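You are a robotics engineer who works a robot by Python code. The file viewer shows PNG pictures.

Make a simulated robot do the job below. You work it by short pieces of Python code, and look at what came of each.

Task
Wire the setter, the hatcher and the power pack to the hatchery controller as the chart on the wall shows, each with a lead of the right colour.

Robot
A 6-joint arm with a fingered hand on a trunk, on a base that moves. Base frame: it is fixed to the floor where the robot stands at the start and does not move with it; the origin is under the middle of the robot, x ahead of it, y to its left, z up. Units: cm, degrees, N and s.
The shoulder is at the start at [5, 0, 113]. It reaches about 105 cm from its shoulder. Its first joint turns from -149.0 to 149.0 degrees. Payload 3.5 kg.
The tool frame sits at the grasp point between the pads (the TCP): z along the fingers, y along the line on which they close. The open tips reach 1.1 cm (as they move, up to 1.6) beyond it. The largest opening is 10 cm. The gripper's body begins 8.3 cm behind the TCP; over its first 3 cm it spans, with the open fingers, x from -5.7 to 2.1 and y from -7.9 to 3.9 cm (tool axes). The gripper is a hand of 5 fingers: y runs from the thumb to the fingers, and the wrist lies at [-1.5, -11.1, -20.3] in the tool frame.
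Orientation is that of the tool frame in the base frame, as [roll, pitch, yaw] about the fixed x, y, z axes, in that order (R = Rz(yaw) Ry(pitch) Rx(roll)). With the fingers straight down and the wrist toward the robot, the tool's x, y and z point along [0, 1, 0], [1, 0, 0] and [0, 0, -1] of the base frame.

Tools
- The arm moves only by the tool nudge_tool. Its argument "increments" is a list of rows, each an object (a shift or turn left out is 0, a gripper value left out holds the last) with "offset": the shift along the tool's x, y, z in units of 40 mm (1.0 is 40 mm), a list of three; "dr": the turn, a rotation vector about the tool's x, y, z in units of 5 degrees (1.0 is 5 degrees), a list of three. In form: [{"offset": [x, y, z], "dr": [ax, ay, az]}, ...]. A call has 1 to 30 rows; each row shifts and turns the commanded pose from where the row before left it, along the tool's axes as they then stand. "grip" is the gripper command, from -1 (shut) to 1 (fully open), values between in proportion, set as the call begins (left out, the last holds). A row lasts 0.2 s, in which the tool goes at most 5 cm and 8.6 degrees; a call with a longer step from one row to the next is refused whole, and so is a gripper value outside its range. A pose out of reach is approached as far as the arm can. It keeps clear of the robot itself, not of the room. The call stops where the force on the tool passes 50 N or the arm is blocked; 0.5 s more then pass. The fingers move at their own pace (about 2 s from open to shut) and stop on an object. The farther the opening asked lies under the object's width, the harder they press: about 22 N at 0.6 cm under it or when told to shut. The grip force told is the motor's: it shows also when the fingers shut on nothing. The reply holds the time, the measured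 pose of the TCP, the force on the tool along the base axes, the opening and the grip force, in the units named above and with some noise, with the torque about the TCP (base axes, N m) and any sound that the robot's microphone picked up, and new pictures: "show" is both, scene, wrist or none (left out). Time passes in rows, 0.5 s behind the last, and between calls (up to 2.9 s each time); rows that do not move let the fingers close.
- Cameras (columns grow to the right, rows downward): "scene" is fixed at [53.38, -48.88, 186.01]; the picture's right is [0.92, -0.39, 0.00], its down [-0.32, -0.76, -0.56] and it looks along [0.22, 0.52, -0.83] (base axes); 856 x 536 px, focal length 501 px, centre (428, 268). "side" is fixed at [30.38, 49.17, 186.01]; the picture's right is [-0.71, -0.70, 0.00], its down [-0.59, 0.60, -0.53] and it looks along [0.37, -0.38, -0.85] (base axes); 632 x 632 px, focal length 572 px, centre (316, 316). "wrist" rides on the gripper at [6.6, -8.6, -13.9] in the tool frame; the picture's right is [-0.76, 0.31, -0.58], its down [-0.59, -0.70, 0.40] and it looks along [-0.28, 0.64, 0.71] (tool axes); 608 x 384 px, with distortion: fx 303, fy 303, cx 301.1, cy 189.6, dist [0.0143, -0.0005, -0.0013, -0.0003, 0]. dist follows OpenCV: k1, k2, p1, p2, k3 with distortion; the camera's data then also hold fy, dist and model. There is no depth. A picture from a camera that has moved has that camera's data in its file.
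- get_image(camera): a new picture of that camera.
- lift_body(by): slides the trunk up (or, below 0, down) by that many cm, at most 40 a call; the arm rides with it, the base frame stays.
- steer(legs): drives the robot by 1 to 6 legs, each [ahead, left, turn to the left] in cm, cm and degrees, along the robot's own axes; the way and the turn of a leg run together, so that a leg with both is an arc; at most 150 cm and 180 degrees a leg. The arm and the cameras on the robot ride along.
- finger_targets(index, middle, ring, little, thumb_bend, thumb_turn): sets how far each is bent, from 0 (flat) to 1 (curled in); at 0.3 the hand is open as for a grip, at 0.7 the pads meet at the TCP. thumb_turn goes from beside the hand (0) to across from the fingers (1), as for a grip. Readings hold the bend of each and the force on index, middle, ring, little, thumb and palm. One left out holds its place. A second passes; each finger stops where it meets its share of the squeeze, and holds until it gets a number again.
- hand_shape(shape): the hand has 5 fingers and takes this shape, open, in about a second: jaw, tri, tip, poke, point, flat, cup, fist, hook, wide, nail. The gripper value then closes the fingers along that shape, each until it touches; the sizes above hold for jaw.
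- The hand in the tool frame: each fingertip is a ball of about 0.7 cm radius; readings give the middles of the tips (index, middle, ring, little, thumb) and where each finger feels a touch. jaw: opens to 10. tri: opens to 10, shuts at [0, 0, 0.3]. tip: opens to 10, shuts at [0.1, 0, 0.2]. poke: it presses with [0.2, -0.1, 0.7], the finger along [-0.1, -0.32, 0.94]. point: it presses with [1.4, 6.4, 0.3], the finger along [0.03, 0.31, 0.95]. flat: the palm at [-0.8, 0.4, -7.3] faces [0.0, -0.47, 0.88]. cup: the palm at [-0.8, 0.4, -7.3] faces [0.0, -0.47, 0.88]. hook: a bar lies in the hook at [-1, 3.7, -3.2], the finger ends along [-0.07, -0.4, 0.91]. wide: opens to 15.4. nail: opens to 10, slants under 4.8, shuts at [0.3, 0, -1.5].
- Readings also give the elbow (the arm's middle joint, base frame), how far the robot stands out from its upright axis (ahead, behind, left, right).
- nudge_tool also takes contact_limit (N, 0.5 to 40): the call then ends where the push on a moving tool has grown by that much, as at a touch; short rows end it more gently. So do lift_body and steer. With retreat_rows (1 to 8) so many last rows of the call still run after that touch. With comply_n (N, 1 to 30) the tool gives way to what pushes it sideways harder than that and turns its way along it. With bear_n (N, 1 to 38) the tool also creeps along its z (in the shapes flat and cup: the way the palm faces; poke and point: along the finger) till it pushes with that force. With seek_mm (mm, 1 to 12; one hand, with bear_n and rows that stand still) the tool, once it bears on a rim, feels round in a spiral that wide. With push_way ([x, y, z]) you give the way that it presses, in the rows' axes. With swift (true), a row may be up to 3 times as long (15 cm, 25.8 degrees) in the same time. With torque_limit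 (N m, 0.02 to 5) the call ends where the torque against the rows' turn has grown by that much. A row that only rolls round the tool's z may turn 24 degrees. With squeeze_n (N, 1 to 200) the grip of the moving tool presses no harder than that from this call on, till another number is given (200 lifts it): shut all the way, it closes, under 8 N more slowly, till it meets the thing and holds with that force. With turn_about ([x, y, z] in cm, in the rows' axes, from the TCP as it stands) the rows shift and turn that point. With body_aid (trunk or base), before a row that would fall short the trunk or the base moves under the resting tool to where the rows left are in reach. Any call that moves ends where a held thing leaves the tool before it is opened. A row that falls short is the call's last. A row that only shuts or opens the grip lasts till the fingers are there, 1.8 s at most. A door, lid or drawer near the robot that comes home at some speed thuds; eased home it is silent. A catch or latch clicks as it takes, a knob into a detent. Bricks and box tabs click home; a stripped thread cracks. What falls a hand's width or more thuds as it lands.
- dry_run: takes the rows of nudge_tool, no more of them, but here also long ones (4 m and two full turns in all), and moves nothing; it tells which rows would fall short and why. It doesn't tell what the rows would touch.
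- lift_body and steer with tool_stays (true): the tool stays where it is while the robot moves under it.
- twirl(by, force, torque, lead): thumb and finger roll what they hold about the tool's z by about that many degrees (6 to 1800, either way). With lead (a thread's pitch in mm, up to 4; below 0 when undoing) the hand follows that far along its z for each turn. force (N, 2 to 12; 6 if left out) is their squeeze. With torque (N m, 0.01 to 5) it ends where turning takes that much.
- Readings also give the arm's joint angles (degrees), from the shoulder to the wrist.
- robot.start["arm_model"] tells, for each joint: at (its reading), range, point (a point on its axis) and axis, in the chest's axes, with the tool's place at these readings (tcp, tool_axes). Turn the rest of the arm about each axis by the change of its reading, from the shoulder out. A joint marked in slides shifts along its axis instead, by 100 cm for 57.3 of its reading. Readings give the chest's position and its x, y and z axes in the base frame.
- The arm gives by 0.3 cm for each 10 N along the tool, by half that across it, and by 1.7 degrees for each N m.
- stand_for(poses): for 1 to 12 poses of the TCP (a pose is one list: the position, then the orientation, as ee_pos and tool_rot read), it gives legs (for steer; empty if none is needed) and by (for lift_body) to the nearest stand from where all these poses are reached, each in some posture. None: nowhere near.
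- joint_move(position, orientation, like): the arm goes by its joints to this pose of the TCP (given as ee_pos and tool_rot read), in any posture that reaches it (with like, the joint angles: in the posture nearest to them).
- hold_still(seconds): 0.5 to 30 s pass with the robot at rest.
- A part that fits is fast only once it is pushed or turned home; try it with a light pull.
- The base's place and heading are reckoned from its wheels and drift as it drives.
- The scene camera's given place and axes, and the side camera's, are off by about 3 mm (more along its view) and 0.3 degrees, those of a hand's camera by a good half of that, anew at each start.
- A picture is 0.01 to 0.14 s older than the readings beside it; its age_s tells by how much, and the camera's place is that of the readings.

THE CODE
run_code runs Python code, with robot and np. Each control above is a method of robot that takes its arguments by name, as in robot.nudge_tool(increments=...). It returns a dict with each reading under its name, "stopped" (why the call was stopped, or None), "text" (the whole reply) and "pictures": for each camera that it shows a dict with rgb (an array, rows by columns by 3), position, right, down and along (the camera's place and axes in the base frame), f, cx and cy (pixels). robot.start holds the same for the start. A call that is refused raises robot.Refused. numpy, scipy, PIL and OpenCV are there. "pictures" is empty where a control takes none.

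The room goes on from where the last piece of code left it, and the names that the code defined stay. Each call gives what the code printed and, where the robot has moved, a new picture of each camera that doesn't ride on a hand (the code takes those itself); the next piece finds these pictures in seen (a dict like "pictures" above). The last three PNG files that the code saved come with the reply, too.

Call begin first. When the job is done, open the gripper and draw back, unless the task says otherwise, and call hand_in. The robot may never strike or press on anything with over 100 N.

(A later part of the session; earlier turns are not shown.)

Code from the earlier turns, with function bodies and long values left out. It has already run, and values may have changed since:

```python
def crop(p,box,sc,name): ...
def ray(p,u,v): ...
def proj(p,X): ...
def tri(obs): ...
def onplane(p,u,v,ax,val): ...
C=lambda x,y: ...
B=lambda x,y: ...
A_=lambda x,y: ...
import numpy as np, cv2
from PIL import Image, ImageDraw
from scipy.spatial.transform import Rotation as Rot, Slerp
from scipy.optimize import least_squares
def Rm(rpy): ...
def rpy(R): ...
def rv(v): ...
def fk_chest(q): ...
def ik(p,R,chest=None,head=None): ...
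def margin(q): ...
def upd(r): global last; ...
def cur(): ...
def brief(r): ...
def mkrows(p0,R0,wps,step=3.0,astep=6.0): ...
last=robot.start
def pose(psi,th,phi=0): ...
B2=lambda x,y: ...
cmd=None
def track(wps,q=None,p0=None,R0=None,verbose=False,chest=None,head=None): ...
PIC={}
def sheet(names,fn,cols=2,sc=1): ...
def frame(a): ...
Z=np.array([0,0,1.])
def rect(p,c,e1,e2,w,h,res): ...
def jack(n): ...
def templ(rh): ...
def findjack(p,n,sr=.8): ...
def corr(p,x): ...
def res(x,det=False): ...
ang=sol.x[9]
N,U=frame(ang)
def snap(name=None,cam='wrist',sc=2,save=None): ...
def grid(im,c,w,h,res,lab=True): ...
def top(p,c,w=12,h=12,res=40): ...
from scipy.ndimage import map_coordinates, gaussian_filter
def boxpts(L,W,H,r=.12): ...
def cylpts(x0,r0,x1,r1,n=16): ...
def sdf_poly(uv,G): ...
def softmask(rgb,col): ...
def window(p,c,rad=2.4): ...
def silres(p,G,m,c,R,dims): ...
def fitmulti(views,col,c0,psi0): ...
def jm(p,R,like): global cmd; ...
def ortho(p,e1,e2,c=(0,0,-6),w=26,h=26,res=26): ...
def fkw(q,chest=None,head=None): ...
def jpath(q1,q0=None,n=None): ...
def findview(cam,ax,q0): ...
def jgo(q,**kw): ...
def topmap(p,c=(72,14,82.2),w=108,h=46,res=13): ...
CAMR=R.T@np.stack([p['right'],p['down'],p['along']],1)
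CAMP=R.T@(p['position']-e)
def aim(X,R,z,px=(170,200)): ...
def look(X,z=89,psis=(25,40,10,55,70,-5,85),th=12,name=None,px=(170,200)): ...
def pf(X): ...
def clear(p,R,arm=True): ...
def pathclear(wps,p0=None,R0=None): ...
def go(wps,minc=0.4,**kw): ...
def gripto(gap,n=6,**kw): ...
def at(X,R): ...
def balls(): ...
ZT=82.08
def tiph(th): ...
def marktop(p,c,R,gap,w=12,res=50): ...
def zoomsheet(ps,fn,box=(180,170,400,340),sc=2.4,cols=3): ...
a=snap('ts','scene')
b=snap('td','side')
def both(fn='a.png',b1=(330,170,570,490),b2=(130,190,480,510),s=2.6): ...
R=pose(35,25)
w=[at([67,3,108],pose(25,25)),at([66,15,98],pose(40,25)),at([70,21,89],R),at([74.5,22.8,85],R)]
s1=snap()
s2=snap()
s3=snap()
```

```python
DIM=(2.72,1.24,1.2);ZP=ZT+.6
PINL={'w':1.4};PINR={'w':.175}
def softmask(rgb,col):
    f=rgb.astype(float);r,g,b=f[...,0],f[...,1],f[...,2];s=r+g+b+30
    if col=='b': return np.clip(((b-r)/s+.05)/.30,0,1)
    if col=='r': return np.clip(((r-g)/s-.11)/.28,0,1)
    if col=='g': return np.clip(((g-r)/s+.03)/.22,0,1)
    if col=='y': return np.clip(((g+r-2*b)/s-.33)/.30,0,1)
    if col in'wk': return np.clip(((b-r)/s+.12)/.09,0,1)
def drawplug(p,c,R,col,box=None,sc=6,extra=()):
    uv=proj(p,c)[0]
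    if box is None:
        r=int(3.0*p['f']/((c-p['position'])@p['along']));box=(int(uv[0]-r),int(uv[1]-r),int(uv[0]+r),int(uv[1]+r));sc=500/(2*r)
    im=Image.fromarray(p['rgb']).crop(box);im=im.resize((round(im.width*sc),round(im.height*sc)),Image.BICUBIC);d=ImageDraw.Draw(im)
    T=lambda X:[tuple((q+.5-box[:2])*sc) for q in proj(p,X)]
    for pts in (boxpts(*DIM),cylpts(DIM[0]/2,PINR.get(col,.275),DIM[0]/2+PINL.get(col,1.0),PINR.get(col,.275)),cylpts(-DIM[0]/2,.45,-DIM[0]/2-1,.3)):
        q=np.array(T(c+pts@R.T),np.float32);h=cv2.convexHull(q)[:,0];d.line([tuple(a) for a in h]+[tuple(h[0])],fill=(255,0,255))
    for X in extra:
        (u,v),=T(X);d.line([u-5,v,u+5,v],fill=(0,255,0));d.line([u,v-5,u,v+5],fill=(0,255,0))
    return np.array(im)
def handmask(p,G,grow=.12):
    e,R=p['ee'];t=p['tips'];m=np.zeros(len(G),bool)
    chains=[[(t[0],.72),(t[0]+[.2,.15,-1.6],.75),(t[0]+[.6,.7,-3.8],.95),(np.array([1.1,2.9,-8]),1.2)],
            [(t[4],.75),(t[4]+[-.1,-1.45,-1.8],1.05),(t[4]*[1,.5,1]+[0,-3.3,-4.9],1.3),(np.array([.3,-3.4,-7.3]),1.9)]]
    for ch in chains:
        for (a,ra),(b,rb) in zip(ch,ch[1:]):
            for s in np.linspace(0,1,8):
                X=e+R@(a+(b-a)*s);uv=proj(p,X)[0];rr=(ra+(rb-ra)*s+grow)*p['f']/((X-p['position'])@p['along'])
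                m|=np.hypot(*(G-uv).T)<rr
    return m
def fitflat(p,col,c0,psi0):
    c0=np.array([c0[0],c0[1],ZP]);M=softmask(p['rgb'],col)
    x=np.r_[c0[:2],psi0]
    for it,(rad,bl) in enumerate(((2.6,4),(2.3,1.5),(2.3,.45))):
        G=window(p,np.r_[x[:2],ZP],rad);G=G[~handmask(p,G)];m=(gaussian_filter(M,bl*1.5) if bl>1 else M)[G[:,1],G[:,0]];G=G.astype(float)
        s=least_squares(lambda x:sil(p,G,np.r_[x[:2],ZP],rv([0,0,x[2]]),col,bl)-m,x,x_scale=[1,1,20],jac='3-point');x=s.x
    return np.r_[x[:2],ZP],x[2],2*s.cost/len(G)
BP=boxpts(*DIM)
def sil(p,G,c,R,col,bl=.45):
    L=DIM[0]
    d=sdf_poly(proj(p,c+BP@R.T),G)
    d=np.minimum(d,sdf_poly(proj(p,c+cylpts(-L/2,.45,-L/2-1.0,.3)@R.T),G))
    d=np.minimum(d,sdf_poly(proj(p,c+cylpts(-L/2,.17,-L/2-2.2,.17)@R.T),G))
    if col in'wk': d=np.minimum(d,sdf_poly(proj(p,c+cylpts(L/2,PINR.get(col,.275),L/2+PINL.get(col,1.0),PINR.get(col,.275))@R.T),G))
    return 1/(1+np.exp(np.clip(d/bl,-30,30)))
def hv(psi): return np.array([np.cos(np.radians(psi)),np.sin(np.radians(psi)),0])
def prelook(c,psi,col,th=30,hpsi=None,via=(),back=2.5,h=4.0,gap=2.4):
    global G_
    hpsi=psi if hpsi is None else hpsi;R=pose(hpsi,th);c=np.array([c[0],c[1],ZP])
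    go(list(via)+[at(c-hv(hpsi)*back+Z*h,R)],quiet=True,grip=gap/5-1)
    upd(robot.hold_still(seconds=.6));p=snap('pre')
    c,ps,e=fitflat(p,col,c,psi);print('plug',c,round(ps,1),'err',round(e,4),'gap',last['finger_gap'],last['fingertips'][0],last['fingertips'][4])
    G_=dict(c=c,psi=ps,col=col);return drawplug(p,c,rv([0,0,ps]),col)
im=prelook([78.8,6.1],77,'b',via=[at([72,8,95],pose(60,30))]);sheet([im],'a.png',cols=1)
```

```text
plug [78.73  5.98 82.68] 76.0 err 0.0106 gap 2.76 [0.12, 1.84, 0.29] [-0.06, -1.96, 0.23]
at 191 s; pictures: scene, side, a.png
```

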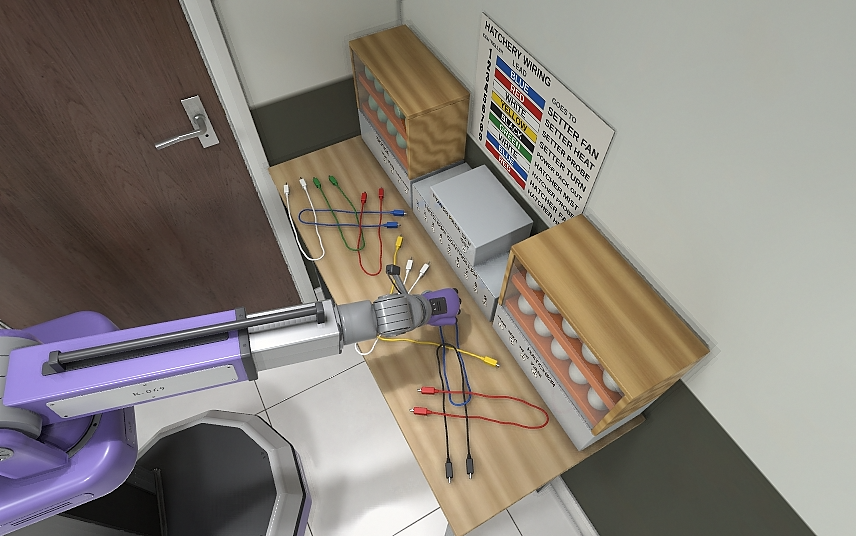

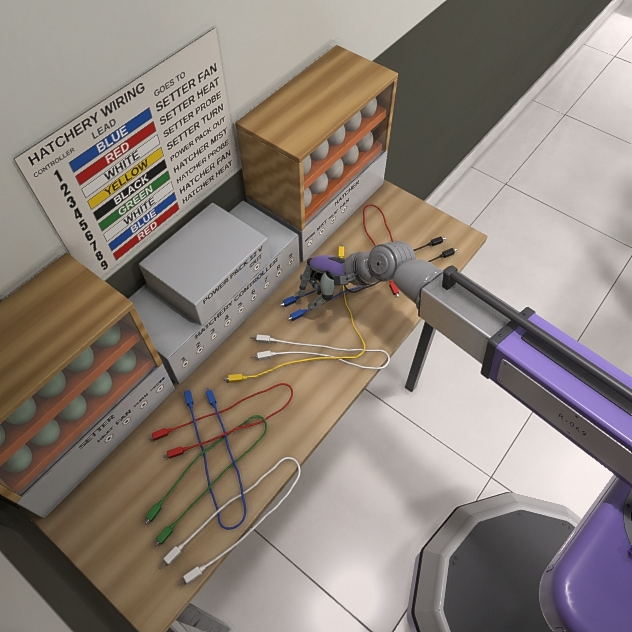

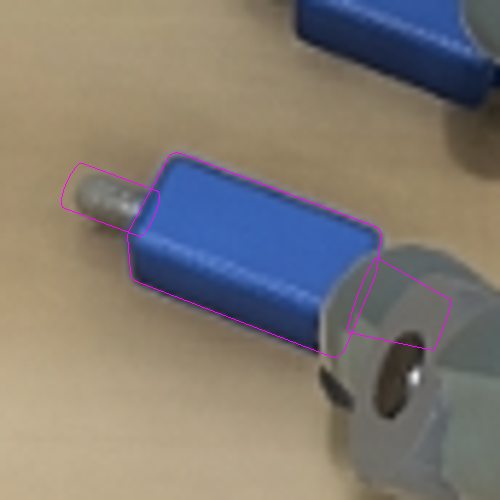

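```python
def goc(w,n=1,**kw):
    """go and take out the static error"""
    global cmd
    r=go(w,quiet=True,minc=kw.pop('minc',0.0),**kw)
    for i in range(n):
        if r['stopped']: return r
        upd(robot.hold_still(seconds=.5));p,R=cur();e=np.array(w[0])-p;er=w[1]@R.T
        if np.linalg.norm(e)<.06: break
        r=go((cmd[0]+e,er@cmd[1]),quiet=True,minc=-1,**kw)
    return r
def rel(d,**kw):
    p,R=cmd if cmd is not None else cur()
    kw.setdefault('minc',-1);kw.setdefault('quiet',True)
    return go((p+np.array(d,float),R),**kw)
def grab(th=30,hpsi=None,along=-.1,lift=3.0,sq=200):
    c,psi=G_['c'],G_['psi'];hpsi=psi if hpsi is None else hpsi;R=pose(hpsi,th);X=c+hv(psi)*along
    X=np.r_[X[:2],0]
    goc(at(X+Z*(tiph(th)+1.4),R),step=1.0)
    dz=balls()[:,2].mean()-(tiph(th)-.15)
    r=rel([0,0,-dz],step=.15,contact_limit=2.2);print('down',balls()[:,2],last['finger forces'],bool(r['stopped']))
    s1=snap('g1')
    r=gripto(0,n=7,squeeze_n=sq);brief(r);print(r['fingertips'][0],r['fingertips'][4],r.get('touch'))
    s2=snap('g2')
    r=rel([0,0,lift],step=.6);upd(robot.hold_still(seconds=.5));brief(last);print(last['fingertips'][0],last['fingertips'][4],last.get('touch'))
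    s3=snap('g3');return [s1,s2,s3]
ss=grab();zoomsheet(ss,'a.png',box=(230,190,350,310),sc=4.4)
```

```text
down [82.99 82.97] [0.0, 0.1, 0.1, 0.1, 1.6, 0.0] False
t 198.4 pos [78.52, 5.75, 83.15] rot [-179.9, -29.9, 76.0] F [-0.3, 0.4, 0.8] gap 1.37 gf 10.1 ff [8.0, 0.0, 0.0, 0.0, 8.4, 0.0] q [2.6, 77.9, 0.0, 7.7, 26.9, -37.0, 6.0]   
[0.13, 1.62, 0.28] [0.06, -0.67, 0.29] [[0.11, 1.17, 0.35], None, None, None, [0.05, -0.11, 0.29]]
t 200.6 pos [78.63, 5.73, 86.2] rot [-179.8, -29.9, 76.0] F [0.6, 0.1, 0.1] gap 1.32 gf 10.0 ff [7.8, 0.0, 0.0, 0.1, 7.8, 0.0] q [2.6, 80.6, 0.0, 7.4, 25.4, -39.5, 7.9]   
[0.13, 1.62, 0.28] [0.23, -0.73, 0.23] [[0.13, 1.14, 0.33], None, None, None, [0.27, -0.12, 0.29]]
at 201 s; pictures: scene, side, a.png
```

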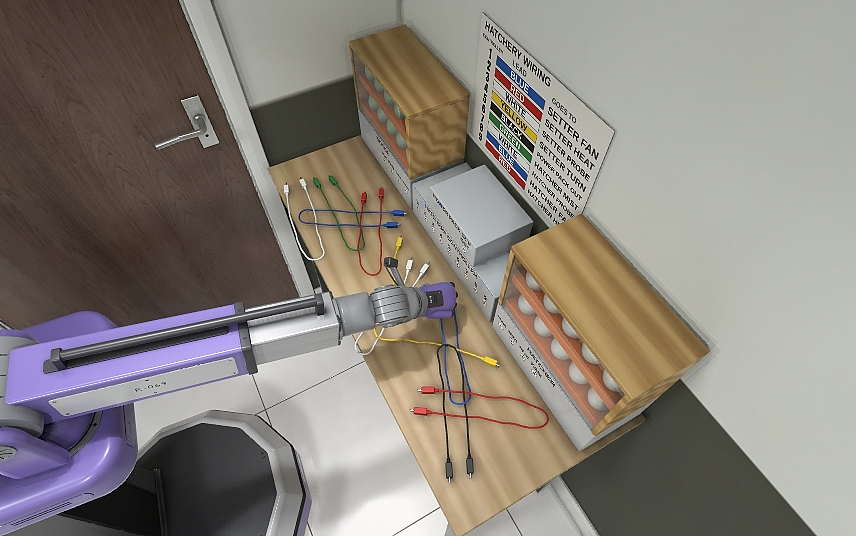

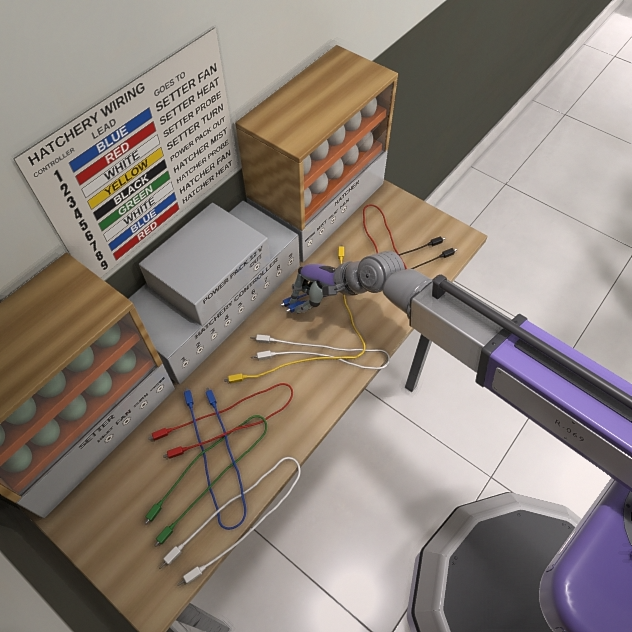

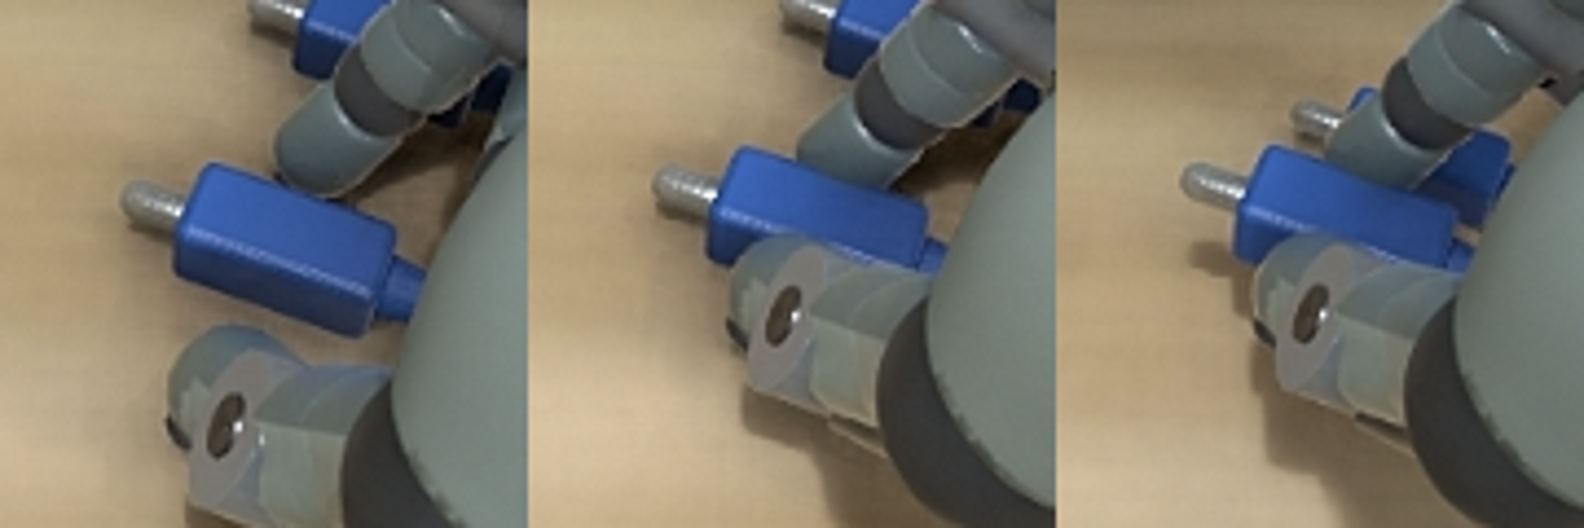

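```python
PINL={'w':1.4,'b':.95,'r':.95,'g':.95,'y':.95,'k':.95}
def camtool(p):
    """picture with the camera put in the tool frame (free of reading noise)"""
    q=dict(p);q['position']=CAMP;q['right'],q['down'],q['along']=CAMR.T;q['ee']=(np.zeros(3),np.eye(3));return q
_ps=[PIC[k] for k in PIC if 'dist' in PIC[k] and k[0] in 'cx']
CAMP=np.median([p['ee'][1].T@(p['position']-p['ee'][0]) for p in _ps],0)
CAMR=Rot.from_matrix([p['ee'][1].T@np.stack([p['right'],p['down'],p['along']],1) for p in _ps]).mean().as_matrix()
def thumbmask(p,G):
    # grey/green pixels close to the fingers are unknown
    return handmask(p,G,grow=.05)
def fit6(p,col,c0,R0,sp=(.25,.25,.07),sr=(4,6,8)):
    q=camtool(p);M=softmask(p['rgb'],col);x=np.zeros(6)
    for rad,bl in((2.4,1.5),(2.3,.45)):
        G=window(q,c0+R0@x[:3],rad);hm=handmask(q,G,.1)
        m=(gaussian_filter(M,bl*1.5) if bl>1 else M)[G[:,1],G[:,0]]
        keep=~hm if col in'wk' else (~hm)|(M[G[:,1],G[:,0]]>.9)
        G=G[keep].astype(float);m=m[keep]
        f=lambda x:np.r_[(sil(q,G,c0+R0@x[:3],R0@rv(x[3:]),col,bl)-m)/.6,x[:3]/sp,x[3:]/sr]
        s=least_squares(f,x,x_scale=[1,1,1,20,20,20],jac='3-point');x=s.x
    return c0+R0@x[:3],R0@rv(x[3:]),x,2*s.cost/len(G)
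def inhand0():
    p=PIC['g2'];e,R=p['ee'];c,ps,err=fitflat(p,G_['col'],G_['c']+R[:,1]*.3,G_['psi'])
    G_['ct']=R.T@(c-e);G_['Rt']=R.T@rv([0,0,ps]);print('in hand',G_['ct'],'yaw',round(ps-G_['psi'],1),'err',round(err,4))
def inhand(p=None,keep=True,**kw):
    p=p or snap('ih');c,R,x,err=fit6(p,G_['col'],G_['ct'],G_['Rt'],**kw);print('change',x,'err',round(err,4))
    G_['c1'],G_['R1']=c,R
    return drawplug(camtool(p),c,R,G_['col'])
inhand0();i0=drawplug(camtool(PIC['g2']),G_['ct'],G_['Rt'],'b');i1=inhand(PIC['g3'])
RJ=rv([0,0,ang])
def toolfor(n,d,roll=0,ct=None,Rt=None,off=(0,0)):
    """tool pose with the plug's axis on the jack's and its pin tip d in front of the panel"""
    ct=G_['c1'] if ct is None else ct;Rt=G_['R1'] if Rt is None else Rt
    Rp=rv([0,0,ang])@rv([roll,0,0]);R=Rp@Rt.T
    c=jack(n)-N*(d+DIM[0]/2+PINL[G_['col']])-U*off[0]+Z*off[1]
    return c-R@ct,R
w=[at([77,0,92],pose(50,30)),at([78,-11,92],pose(15,30)),toolfor('hFAN',3.5)]
print(pathclear(w),track(w),clear(*toolfor('hFAN',-1)))
go(w,step=1.5,astep=4);upd(robot.hold_still(seconds=.6))
i2=inhand();sheet([i0,i1,i2],'a.png',cols=3);snap(save='b.png');
```

```text
in hand [0.13 0.4  0.62] yaw -0.8 err 0.0149
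change [-0.11 -0.08  0.22  4.73 27.19 17.43] err 0.1323
(2.44, 'table', 6) (np.float64(14.1), np.float64(6.3), array([  5.4 ,  75.27,   0.  ,  10.12, -69.25, -45.86, 154.84])) (1.09, 'hatcher', 10)
t 206.3 pos [83.41, -20.43, 86.71] rot [178.9, -57.4, -10.4] F [-0.8, -0.8, 0.2] gap 0.81 gf 9.9 ff [7.2, 0.1, 0.0, 0.0, 7.3, 0.0] q [5.4, 75.2, 0.0, 10.0, -69.3, -45.8, 155.0]   
  err [-0.12 -0.12  0.02] [ 0.16 -0.06 -0.16]
change [-0.15  0.24 -0.07 -1.58  6.72 -6.77] err 0.0102
at 207 s; pictures: scene, side, a.png, b.png
```

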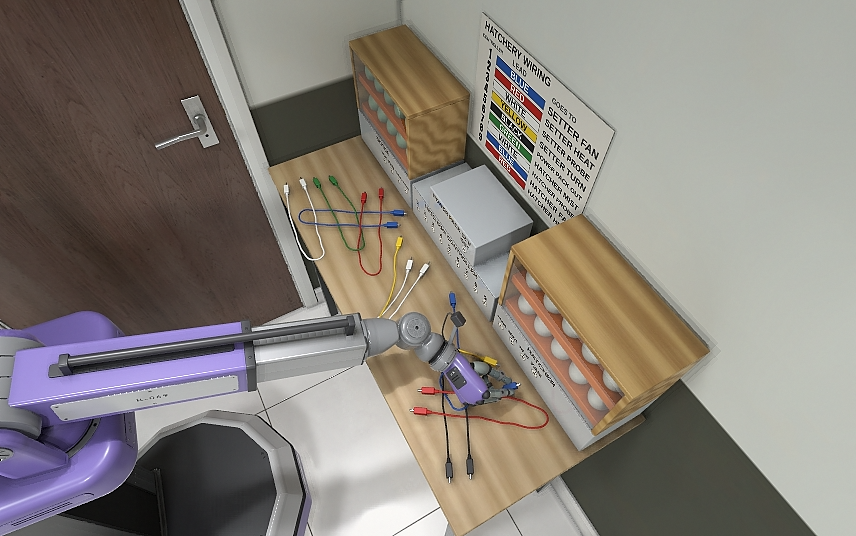

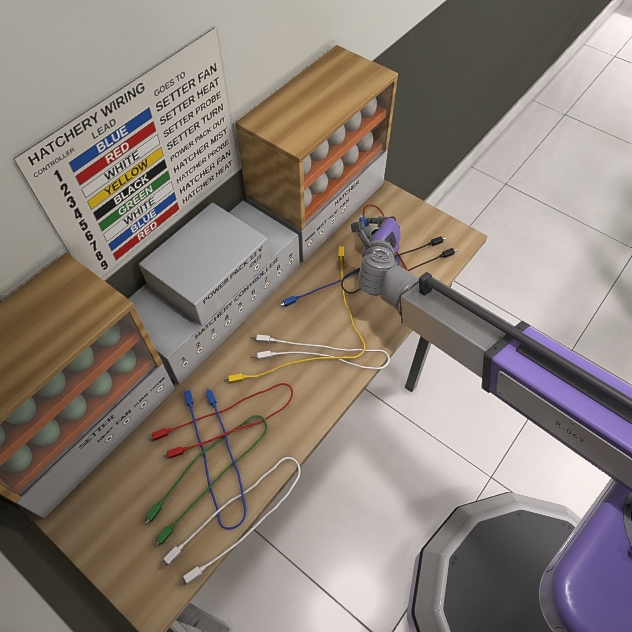

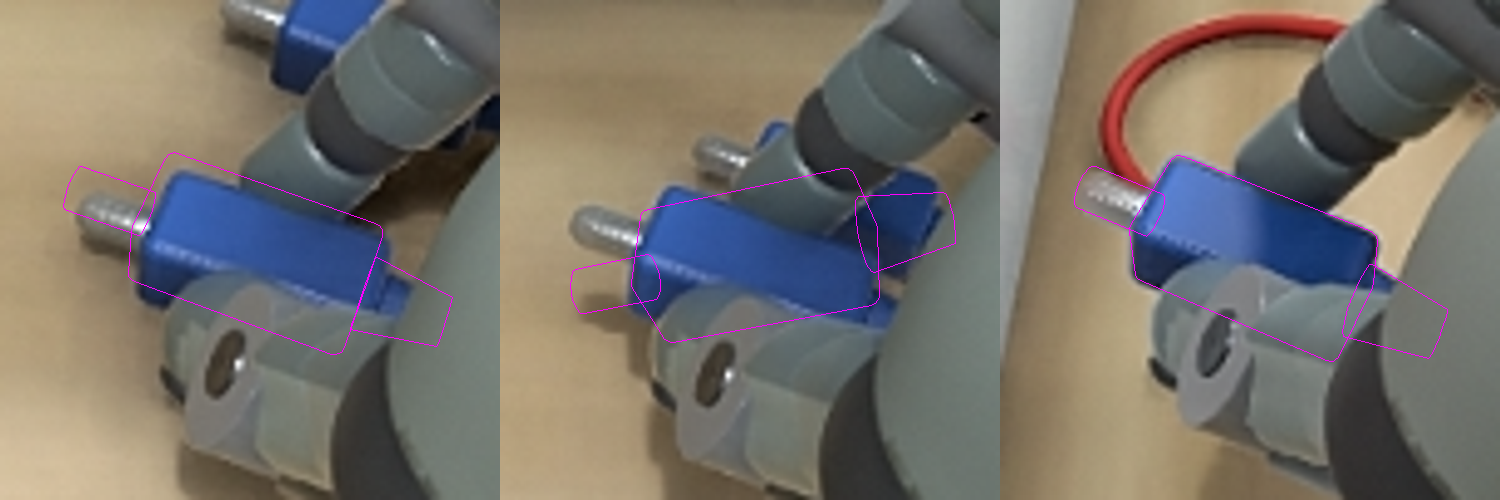

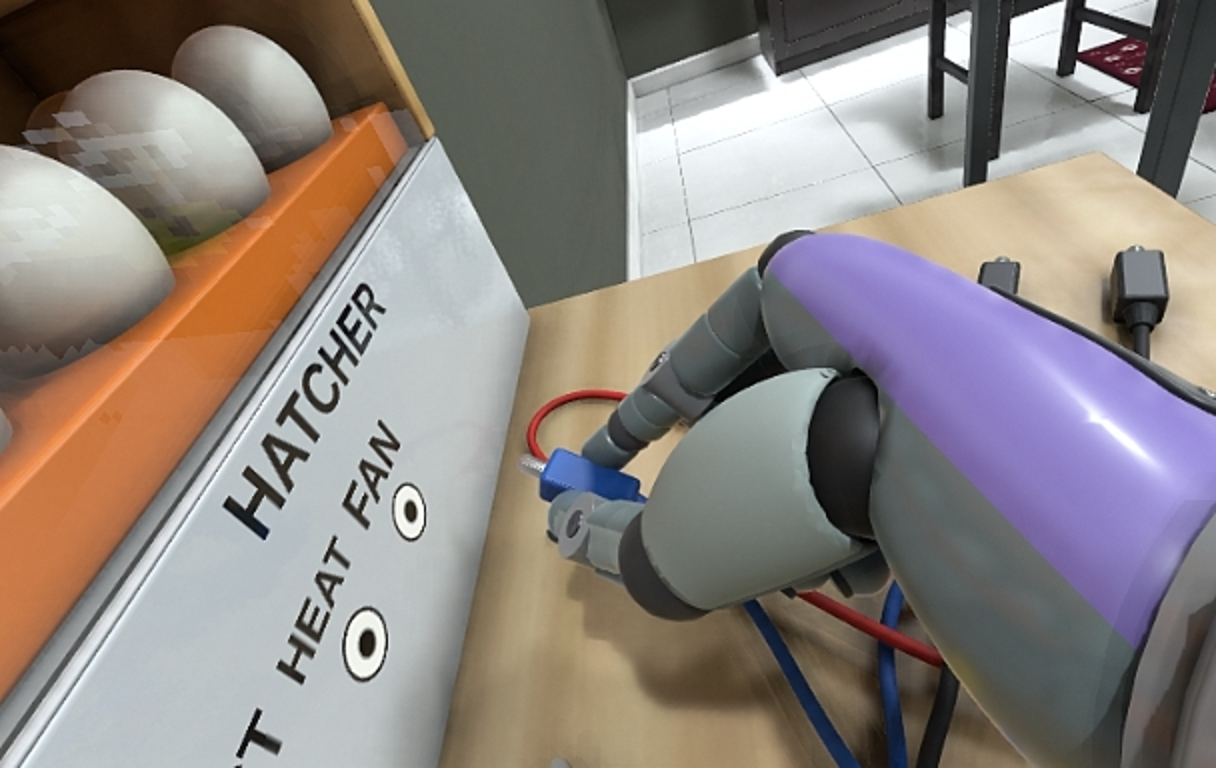

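```python
def eefrom(p):
    R=np.stack([p['right'],p['down'],p['along']],1)@CAMR.T;u,_,vt=np.linalg.svd(R);R=u@vt
    return p['position']-R@CAMP,R
print(CAMP)
for k in('pre','g1','g2','g3','ih','t','x1','x2','c7','c9'):
    p=PIC[k];e,R=eefrom(p);print(k,e-p['ee'][0],np.degrees(Rot.from_matrix(R@p['ee'][1].T).as_rotvec()))
G_['c1'],G_['R1']=G_['ct'],G_['Rt']
go(toolfor('hFAN',3.5),step=1,astep=3)
for i in range(4):
    r=upd(robot.hold_still(seconds=.5));p=snap();print(r['ee_pos'],r['tool_rot'],eefrom(p)[0],rpy(eefrom(p)[1]),r['fingertips'][0],r['fingertips'][4],r['finger_gap'],r['finger forces'])
```

```text
[  6.58  -8.89 -13.52]
pre [ 0.09  0.08 -0.07] [-0.01  0.03  0.02]
g1 [ 0.   -0.03  0.05] [ 0.02 -0.11 -0.24]
g2 [0.18 0.12 0.02] [ 0.03 -0.02 -0.08]
g3 [0.02 0.13 0.02] [ 0.01 -0.14 -0.08]
ih [-0.13  0.12 -0.05] [0.16 0.01 0.07]
t [ 0.03 -0.09  0.  ] [-0.08 -0.04  0.01]
x1 [ 0.07  0.07 -0.01] [-0.01 -0.08 -0.11]
x2 [0.02 0.09 0.05] [-0.01 -0.02 -0.11]
c7 [ 0.04 -0.01  0.04] [-0.04  0.06 -0.  ]
c9 [-0.08 -0.15 -0.13] [-0.01  0.01 -0.28]
t 209.7 pos [83.47, -20.56, 87.27] rot [-180.0, -29.8, 6.8] F [0.0, 0.2, -0.2] gap 0.78 gf 9.6 ff [7.2, 0.0, 0.0, 0.0, 7.4, 0.0] q [9.5, 82.5, 0.0, 11.0, -37.0, -50.5, 99.7]   
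  err [ 0.12 -0.05  0.19] [-0.1   0.09  0.03]
[83.45, -20.59, 87.22] [-180.0, -29.8, 6.8] [ 83.34 -20.51  87.04] [-179.82  -29.78    6.66] [0.1, 1.52, 0.32] [0.11, -0.78, 0.45] 0.78 [7.2, 0.0, 0.1, 0.1, 7.4, 0.1]
[83.45, -20.58, 87.22] [-180.0, -29.8, 6.8] [ 83.34 -20.5   87.04] [-179.82  -29.79    6.66] [0.1, 1.52, 0.32] [0.11, -0.78, 0.45] 0.78 [7.3, 0.0, 0.0, 0.0, 7.3, 0.0]
[83.45, -20.58, 87.22] [-180.0, -29.8, 6.8] [ 83.35 -20.5   87.04] [-179.82  -29.78    6.66] [0.1, 1.52, 0.32] [0.14, -0.88, 0.29] 0.89 [7.9, 0.0, 0.0, 0.1, 7.8, 0.0]
[83.45, -20.58, 87.22] [-180.0, -29.8, 6.8] [ 83.34 -20.5   87.04] [-179.82  -29.79    6.66] [0.1, 1.52, 0.32] [0.21, -0.75, 0.28] 0.9 [7.8, 0.0, 0.1, 0.0, 8.2, 0.0]
at 212 s; pictures: scene, side
```

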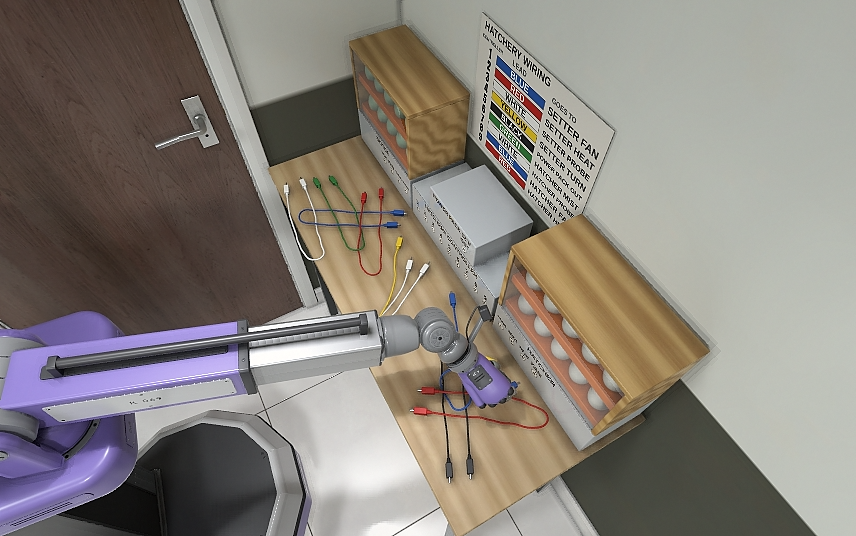

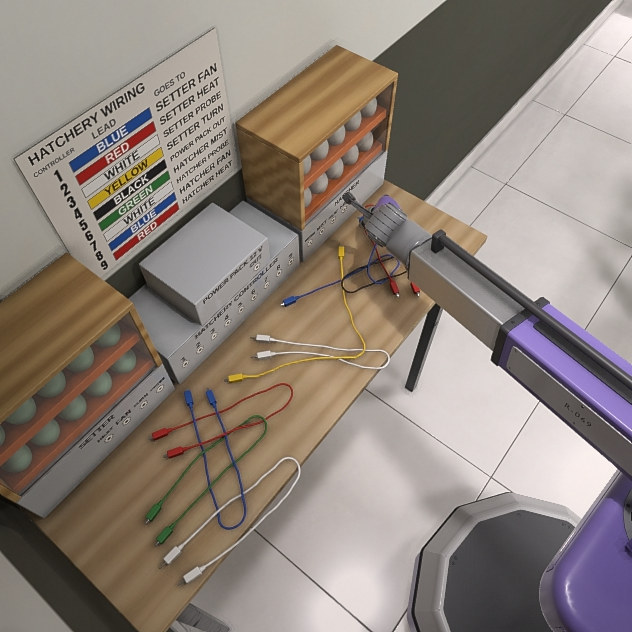

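```python
_snap1=snap
def snap(name=None,cam='wrist',sc=2,save=None):
    p=_snap1(name,cam,sc,save)
    if cam=='wrist': p['ee']=eefrom(p)
    return p
for k in('g1','g2','g3','pre','ih'): PIC[k]['ee']=eefrom(PIC[k])
def goc(w,n=1,**kw):
    r=go(w,quiet=True,minc=kw.pop('minc',0.0),**kw)
    for i in range(n):
        if r['stopped']: return r
        upd(robot.hold_still(seconds=.5));p,R=snap()['ee'];p=(2*p+cur()[0])/3;e=np.array(w[0])-p
        if np.linalg.norm(e)<.12: break
        r=go((cmd[0]+e,cmd[1]),quiet=True,minc=-1,**kw)
    return r
def seejack(p,n):
    f=findjack(p,n,sr=.9)
    if f is None or f[1]<.55: print('jack not found',f and f[1]);return jack(n)
    X=onplane(p,*f[0],2,jack(n)[2]);d=X-jack(n)
    print('jack',n,'score',round(f[1],2),'depth,right offset',round(d@N,2),round(-d@U,2));return X
def align(n,d,J=None,move=True,rot=True,**kw):
    global JX
    upd(robot.hold_still(seconds=.5));p=snap('al');e,R=p['ee'];im=inhand(p,**kw)
    JX=seejack(p,n) if J is None else J
    tipt=G_['c1']+G_['R1'][:,0]*(DIM[0]/2+PINL[G_['col']]);tip=e+R@tipt;ax=R@G_['R1'][:,0]
    dl=JX-N*d-tip
    yaw=np.degrees(np.arctan2(ax@U,ax@N));pit=np.degrees(np.arcsin(ax[2]))
    print('tip: to go in',round((JX-tip)@N,2),'right',round(-dl@U,2),'up',round(dl[2],2),'| axis yaw',round(yaw,1),'pitch',round(pit,1))
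    uv=proj(p,JX-N*.8)[0];box=(int(uv[0]-45),int(uv[1]-40),int(uv[0]+80),int(uv[1]+60))
    im=drawplug(p,e+R@G_['c1'],R@G_['R1'],G_['col'],box,5,extra=[JX,JX-N*(JX-tip)@N*0-N*((JX-tip)@N)] if 0 else [JX,JX-N*((JX-tip)@N)])
    if move:
        p0,R0=cmd if cmd is not None else (e,R)
        w=np.cross(ax,N);dR=Rot.from_rotvec(w).as_matrix() if rot else np.eye(3)
        assert np.linalg.norm(w)<.35 and np.linalg.norm(dl)<5
        R1=dR@R0;go((p0+R0@tipt+dl-R1@tipt,R1),step=.6,astep=2,quiet=True,minc=.15,contact_limit=4)
    return im
inhand0()
i1=align('hFAN',1.2);i2=align('hFAN',.4);i3=align('hFAN',.4,J=JX,move=False)
sheet([i1,i2,i3],'a.png',cols=3,sc=.8)
```

```text
in hand [-0.02  0.26  0.55] yaw 0.4 err 0.005
change [ 0.04  0.06 -0.11 -0.56  3.11 -9.14] err 0.0129
jack hFAN score 0.88 depth,right offset -0.05 -0.21
tip: to go in 3.62 right -0.32 up 0.3 | axis yaw -7.9 pitch -3.2
change [ 0.03  0.08 -0.07 -1.51  2.19 -8.2 ] err 0.0115
jack hFAN score 0.88 depth,right offset 0.11 -0.02
tip: to go in 1.41 right 0.11 up -0.27 | axis yaw 0.8 pitch 1.2
change [ 0.07  0.07 -0.08 -1.46  0.69 -7.91] err 0.0217
tip: to go in 0.38 right -0.01 up 0.03 | axis yaw 0.2 pitch 1.6
at 219 s; pictures: scene, side, a.png
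```

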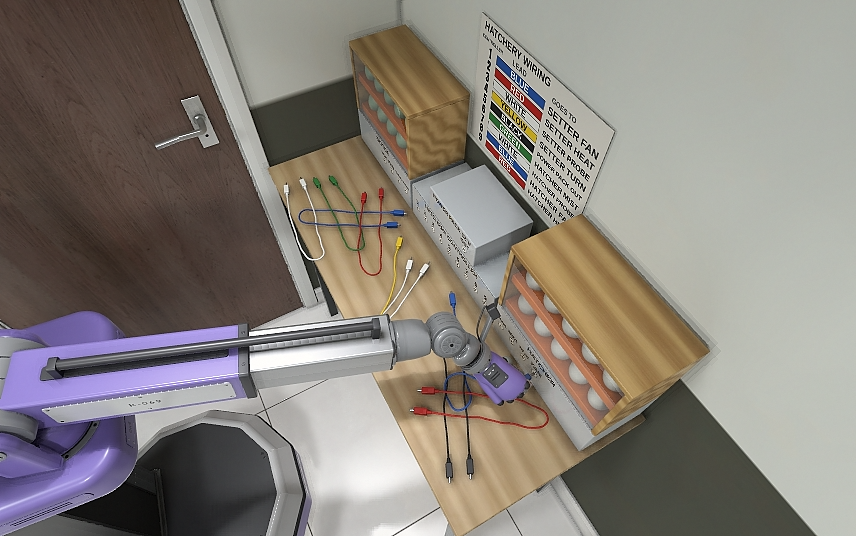

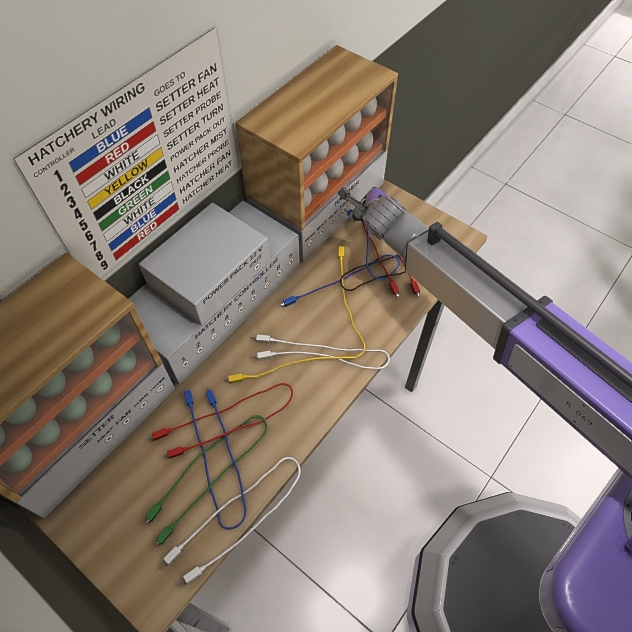

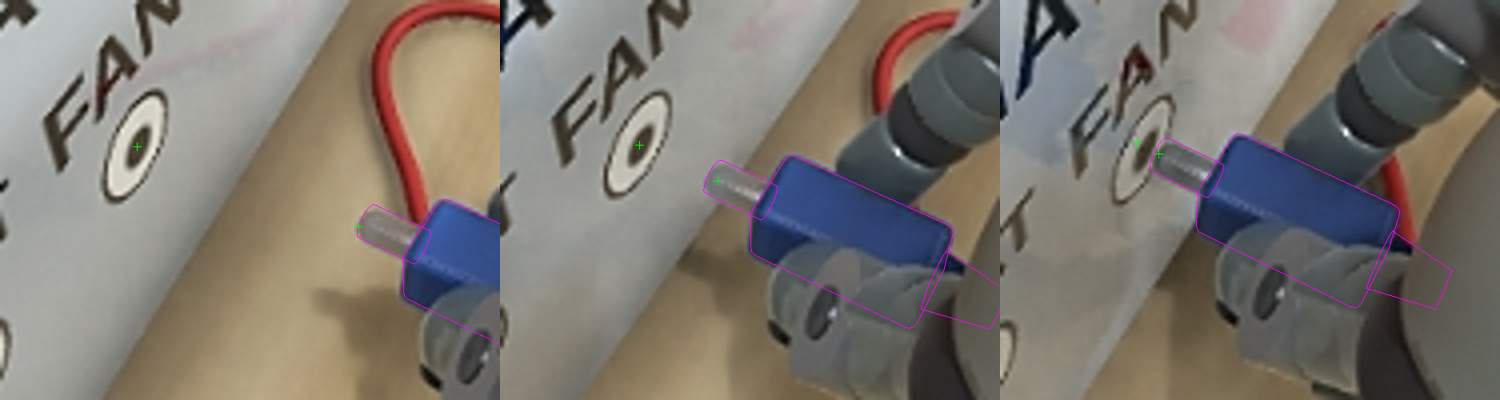

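```python
def tipnow(p=None):
    p=p or snap();e,R=p['ee'];t=e+R@(G_['c1']+G_['R1'][:,0]*(DIM[0]/2+PINL[G_['col']]));d=t-JX
    return np.array([d@N,-d@U,d[2]])
def Fp(r=None):
    r=r or last;f=np.array(r.get('mean force',r['contact_force']));return np.array([f@N,-f@U,f[2]])
def stat(tag=''):
    r=upd(robot.hold_still(seconds=.5));p=snap();print(tag,'tip in,right,up',tipnow(p),'F',Fp(),'ff',r['finger forces'][0],r['finger forces'][4],'gap',r['finger_gap']);return p
r=rel(N*1.3,step=.1,contact_limit=4);print(r['text'][-400:])
p=stat();zoomsheet([p],'a.png',box=(220,180,360,300),sc=5,cols=1)
```

```text
t 223.8 pos [87.34, -20.4, 87.2] rot [-179.9, -32.1, 13.7] F [-1.3, -0.4, -0.9] gap 1.25 gf 22.3 ff [19.5, 0.0, 0.0, 0.1, 18.8, 0.0] q [10.3, 82.4, 0.0, 12.4, -32.7, -44.2, 93.1] STOP: stopped in row 9: the force on the tool changed by as much as was asked; the commanded pose now lies on the row's line, as far along as the tool got 
80.0, -30.0]
trunk travel left (down, up): [-62.5, 8.5]
robot x, y, heading: [0.01, -0.32, 0.3]
stands out: [88.9, 31.0, 31.0, 31.0]
chest position: [0.02, 0.1, 112.94]
chest axes: [[1.0, 0.0001, -0.001], [-0.0001, 1.0, -0.0002], [0.001, 0.0002, 1.0]]
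stopped in row 9: the force on the tool changed by as much as was asked; the commanded pose now lies on the row's line, as far along as the tool got
 tip in,right,up [ 0.27 -0.01  0.12] F [-1.68  1.03 -0.53] ff 8.9 8.2 gap 1.24
at 224 s; pictures: scene, side, a.png
```

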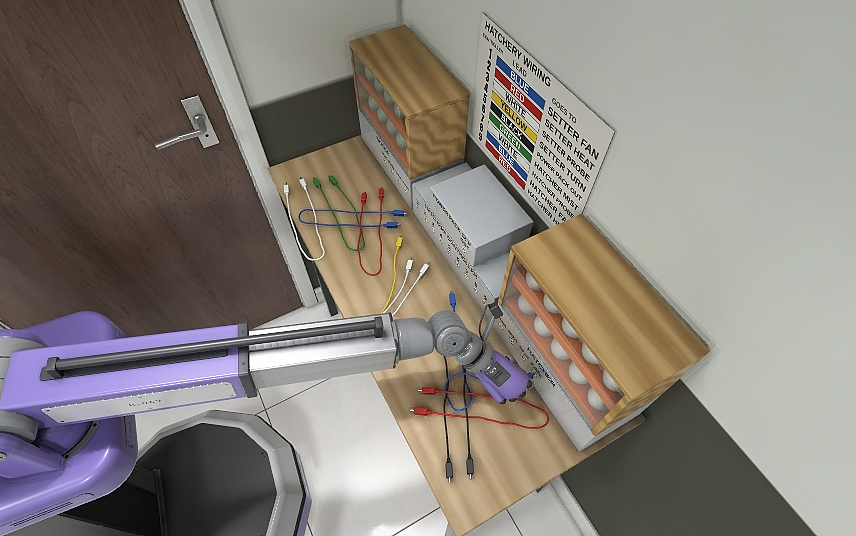

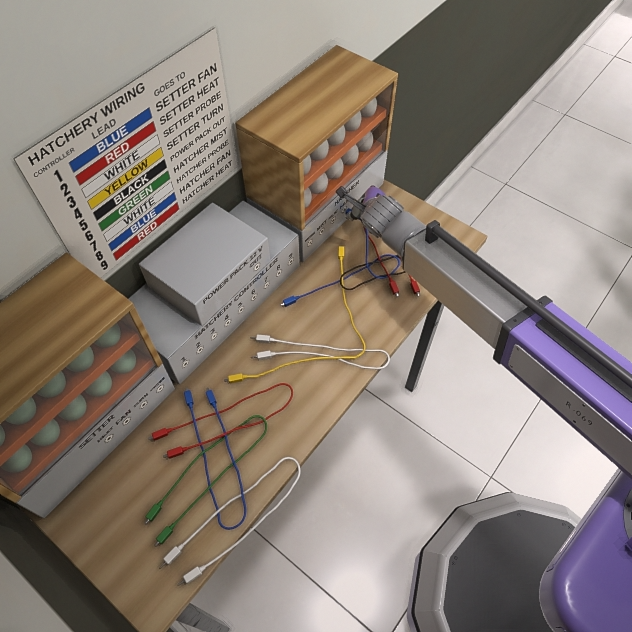

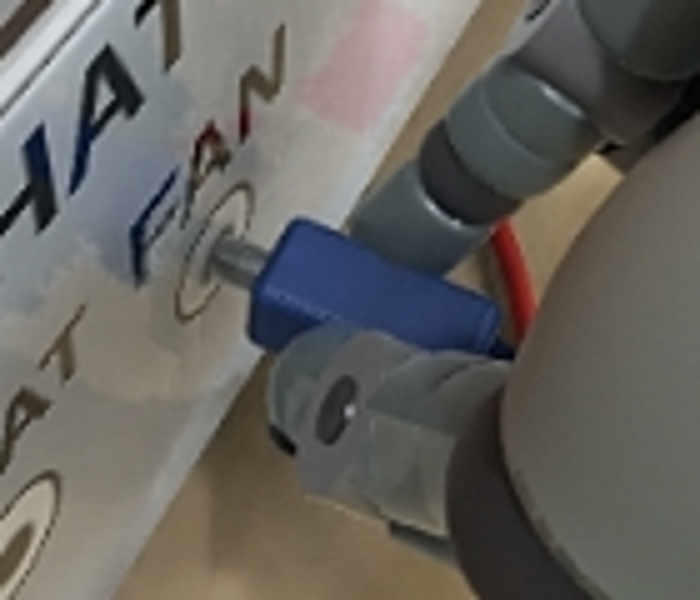

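```python
ps=[]
for i in range(4):
    r=rel(N*.25,step=.09,contact_limit=12);print([l for l in r['text'].split('\n') if 'sound' in l or 'click' in l],r['contact_force'])
    ps.append(stat())
    if Fp()[0]<-14: break
zoomsheet(ps,'a.png',box=(220,180,360,300),sc=2.8,cols=4)
```

```text
[] [-3.7, -0.4, -0.2]
 tip in,right,up [0.21 0.01 0.01] F [-3.94 -0.02  0.39] ff 18.4 18.9 gap 1.29
[] [-7.0, -1.0, 0.1]
 tip in,right,up [ 0.55 -0.04  0.2 ] F [-6.11  1.04 -0.36] ff 19.0 18.6 gap 1.29
  err [-0.46 -0.06  0.21] [ 0.  -0.  -0.2]
[] [-9.0, -1.4, 0.2]
 tip in,right,up [0.58 0.03 0.16] F [-8.66  0.06  0.53] ff 18.7 18.8 gap 1.29
  err [-0.41  0.02  0.06] [-0.09  0.39  0.1 ]
[] [-12.9, -1.6, 0.9]
 tip in,right,up [0.83 0.09 0.16] F [-13.17   0.28   1.25] ff 18.9 19.5 gap 1.29
at 230 s; pictures: scene, side, a.png
```

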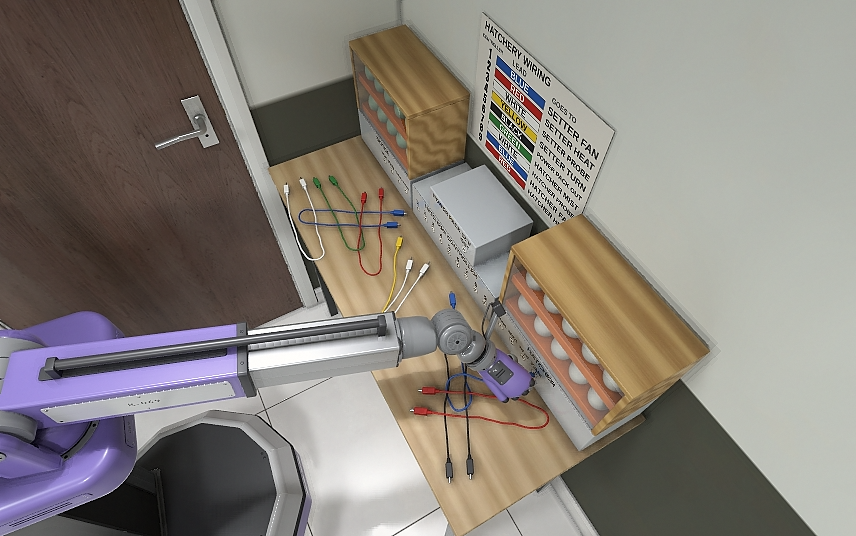

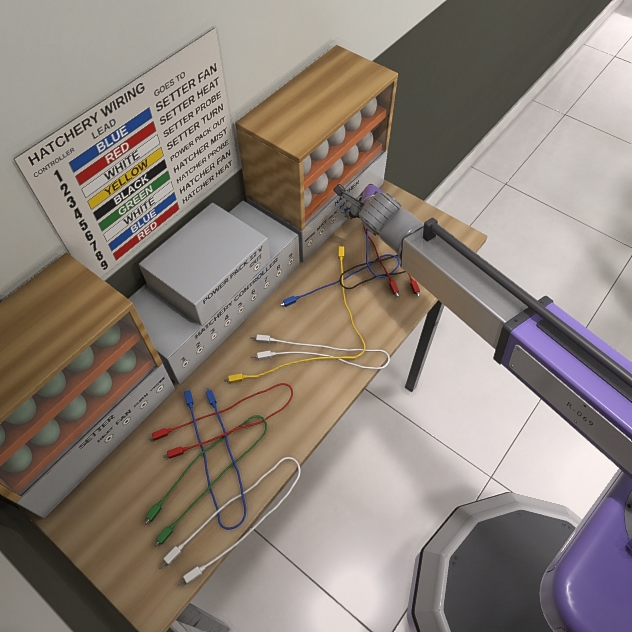

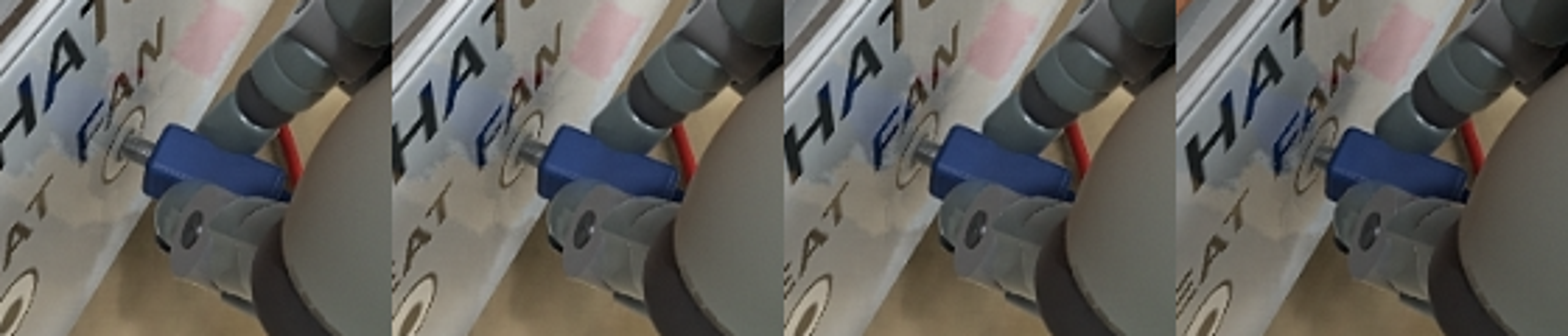

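```python
def gapvis(p):
    c,R,x,err=fit6(p,G_['col'],G_['c1'],G_['R1'],sp=(.3,.15,.1),sr=(3,5,5));e,Rw=p['ee']
    f=e+Rw@(c+R[:,0]*DIM[0]/2);ax=Rw@R[:,0]
    print('   face to panel',round((JX-f)@N,2),'slip',x,'yaw',round(np.degrees(np.arctan2(ax@U,ax@N)),1),'pitch',round(np.degrees(np.arcsin(ax[2])),1),'err',round(err,3))
    return (JX-f)@N
for p in ps: gapvis(p)
ps=[]
for i in range(4):
    r=rel(N*.25,step=.09,contact_limit=12);print([l for l in r['text'].split('\n') if 'sound' in l or 'click' in l],r['contact_force'])
    ps.append(stat());gapvis(ps[-1])
    if Fp()[0]<-22: break
zoomsheet(ps,'a.png',box=(240,190,340,290),sc=3.8,cols=4)
```

```text
face to panel 0.88 slip [-0.14 -0.03 -0.05  0.35  2.18  1.08] yaw 1.0 pitch -0.7 err 0.02
   face to panel 0.57 slip [-0.17 -0.05 -0.05  0.07  4.14  1.29] yaw 1.2 pitch -2.6 err 0.019
   face to panel 0.56 slip [-0.19 -0.04 -0.05  0.22  3.48  0.61] yaw 1.0 pitch -2.2 err 0.021
   face to panel 0.38 slip [-0.26 -0.05 -0.06 -0.3   5.64  0.86] yaw 1.0 pitch -4.3 err 0.037
  err [-0.49 -0.02  0.17] [-0.09  0.39  0.2 ]
[] [-13.4, -0.3, -0.8]
 tip in,right,up [ 1.1  -0.12  0.22] F [-12.08  -0.88  -0.33] ff 18.3 19.6 gap 1.29
   face to panel -0.72 slip [ 0.59 -0.13 -0.03 -7.82 12.45  4.57] yaw 3.9 pitch -11.5 err 0.185
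  err [-0.63  0.13  0.26] [-0.18  0.37  0.15]
[] [-17.8, -0.9, -0.7]
 tip in,right,up [1.21 0.13 0.25] F [-17.6   -1.06  -0.63] ff 18.1 20.0 gap 1.3
   face to panel -0.74 slip [ 0.52 -0.13 -0.07 -7.93 14.03  4.05] yaw 2.9 pitch -13.1 err 0.187
  err [-0.72  0.09  0.12] [-0.01  0.41  0.05]
[] [-17.4, 1.1, 0.5]
 tip in,right,up [ 1.33 -0.02  0.38] F [-16.28  -3.06   0.11] ff 19.4 23.2 gap 1.26
   face to panel -0.69 slip [ 0.36 -0.14 -0.13 -6.69 18.46  2.21] yaw 0.9 pitch -17.4 err 0.206
  err [-0.92 -0.06  0.07] [-0.01  0.41 -0.05]
[] [-19.1, 0.7, 1.8]
 tip in,right,up [1.53 0.01 0.41] F [-17.51  -2.9    1.68] ff 19.8 23.9 gap 1.27
   face to panel -0.75 slip [ 0.29 -0.17 -0.13 -6.2  25.3  -1.53] yaw -3.6 pitch -23.9 err 0.215
at 236 s; pictures: scene, side, a.png
```

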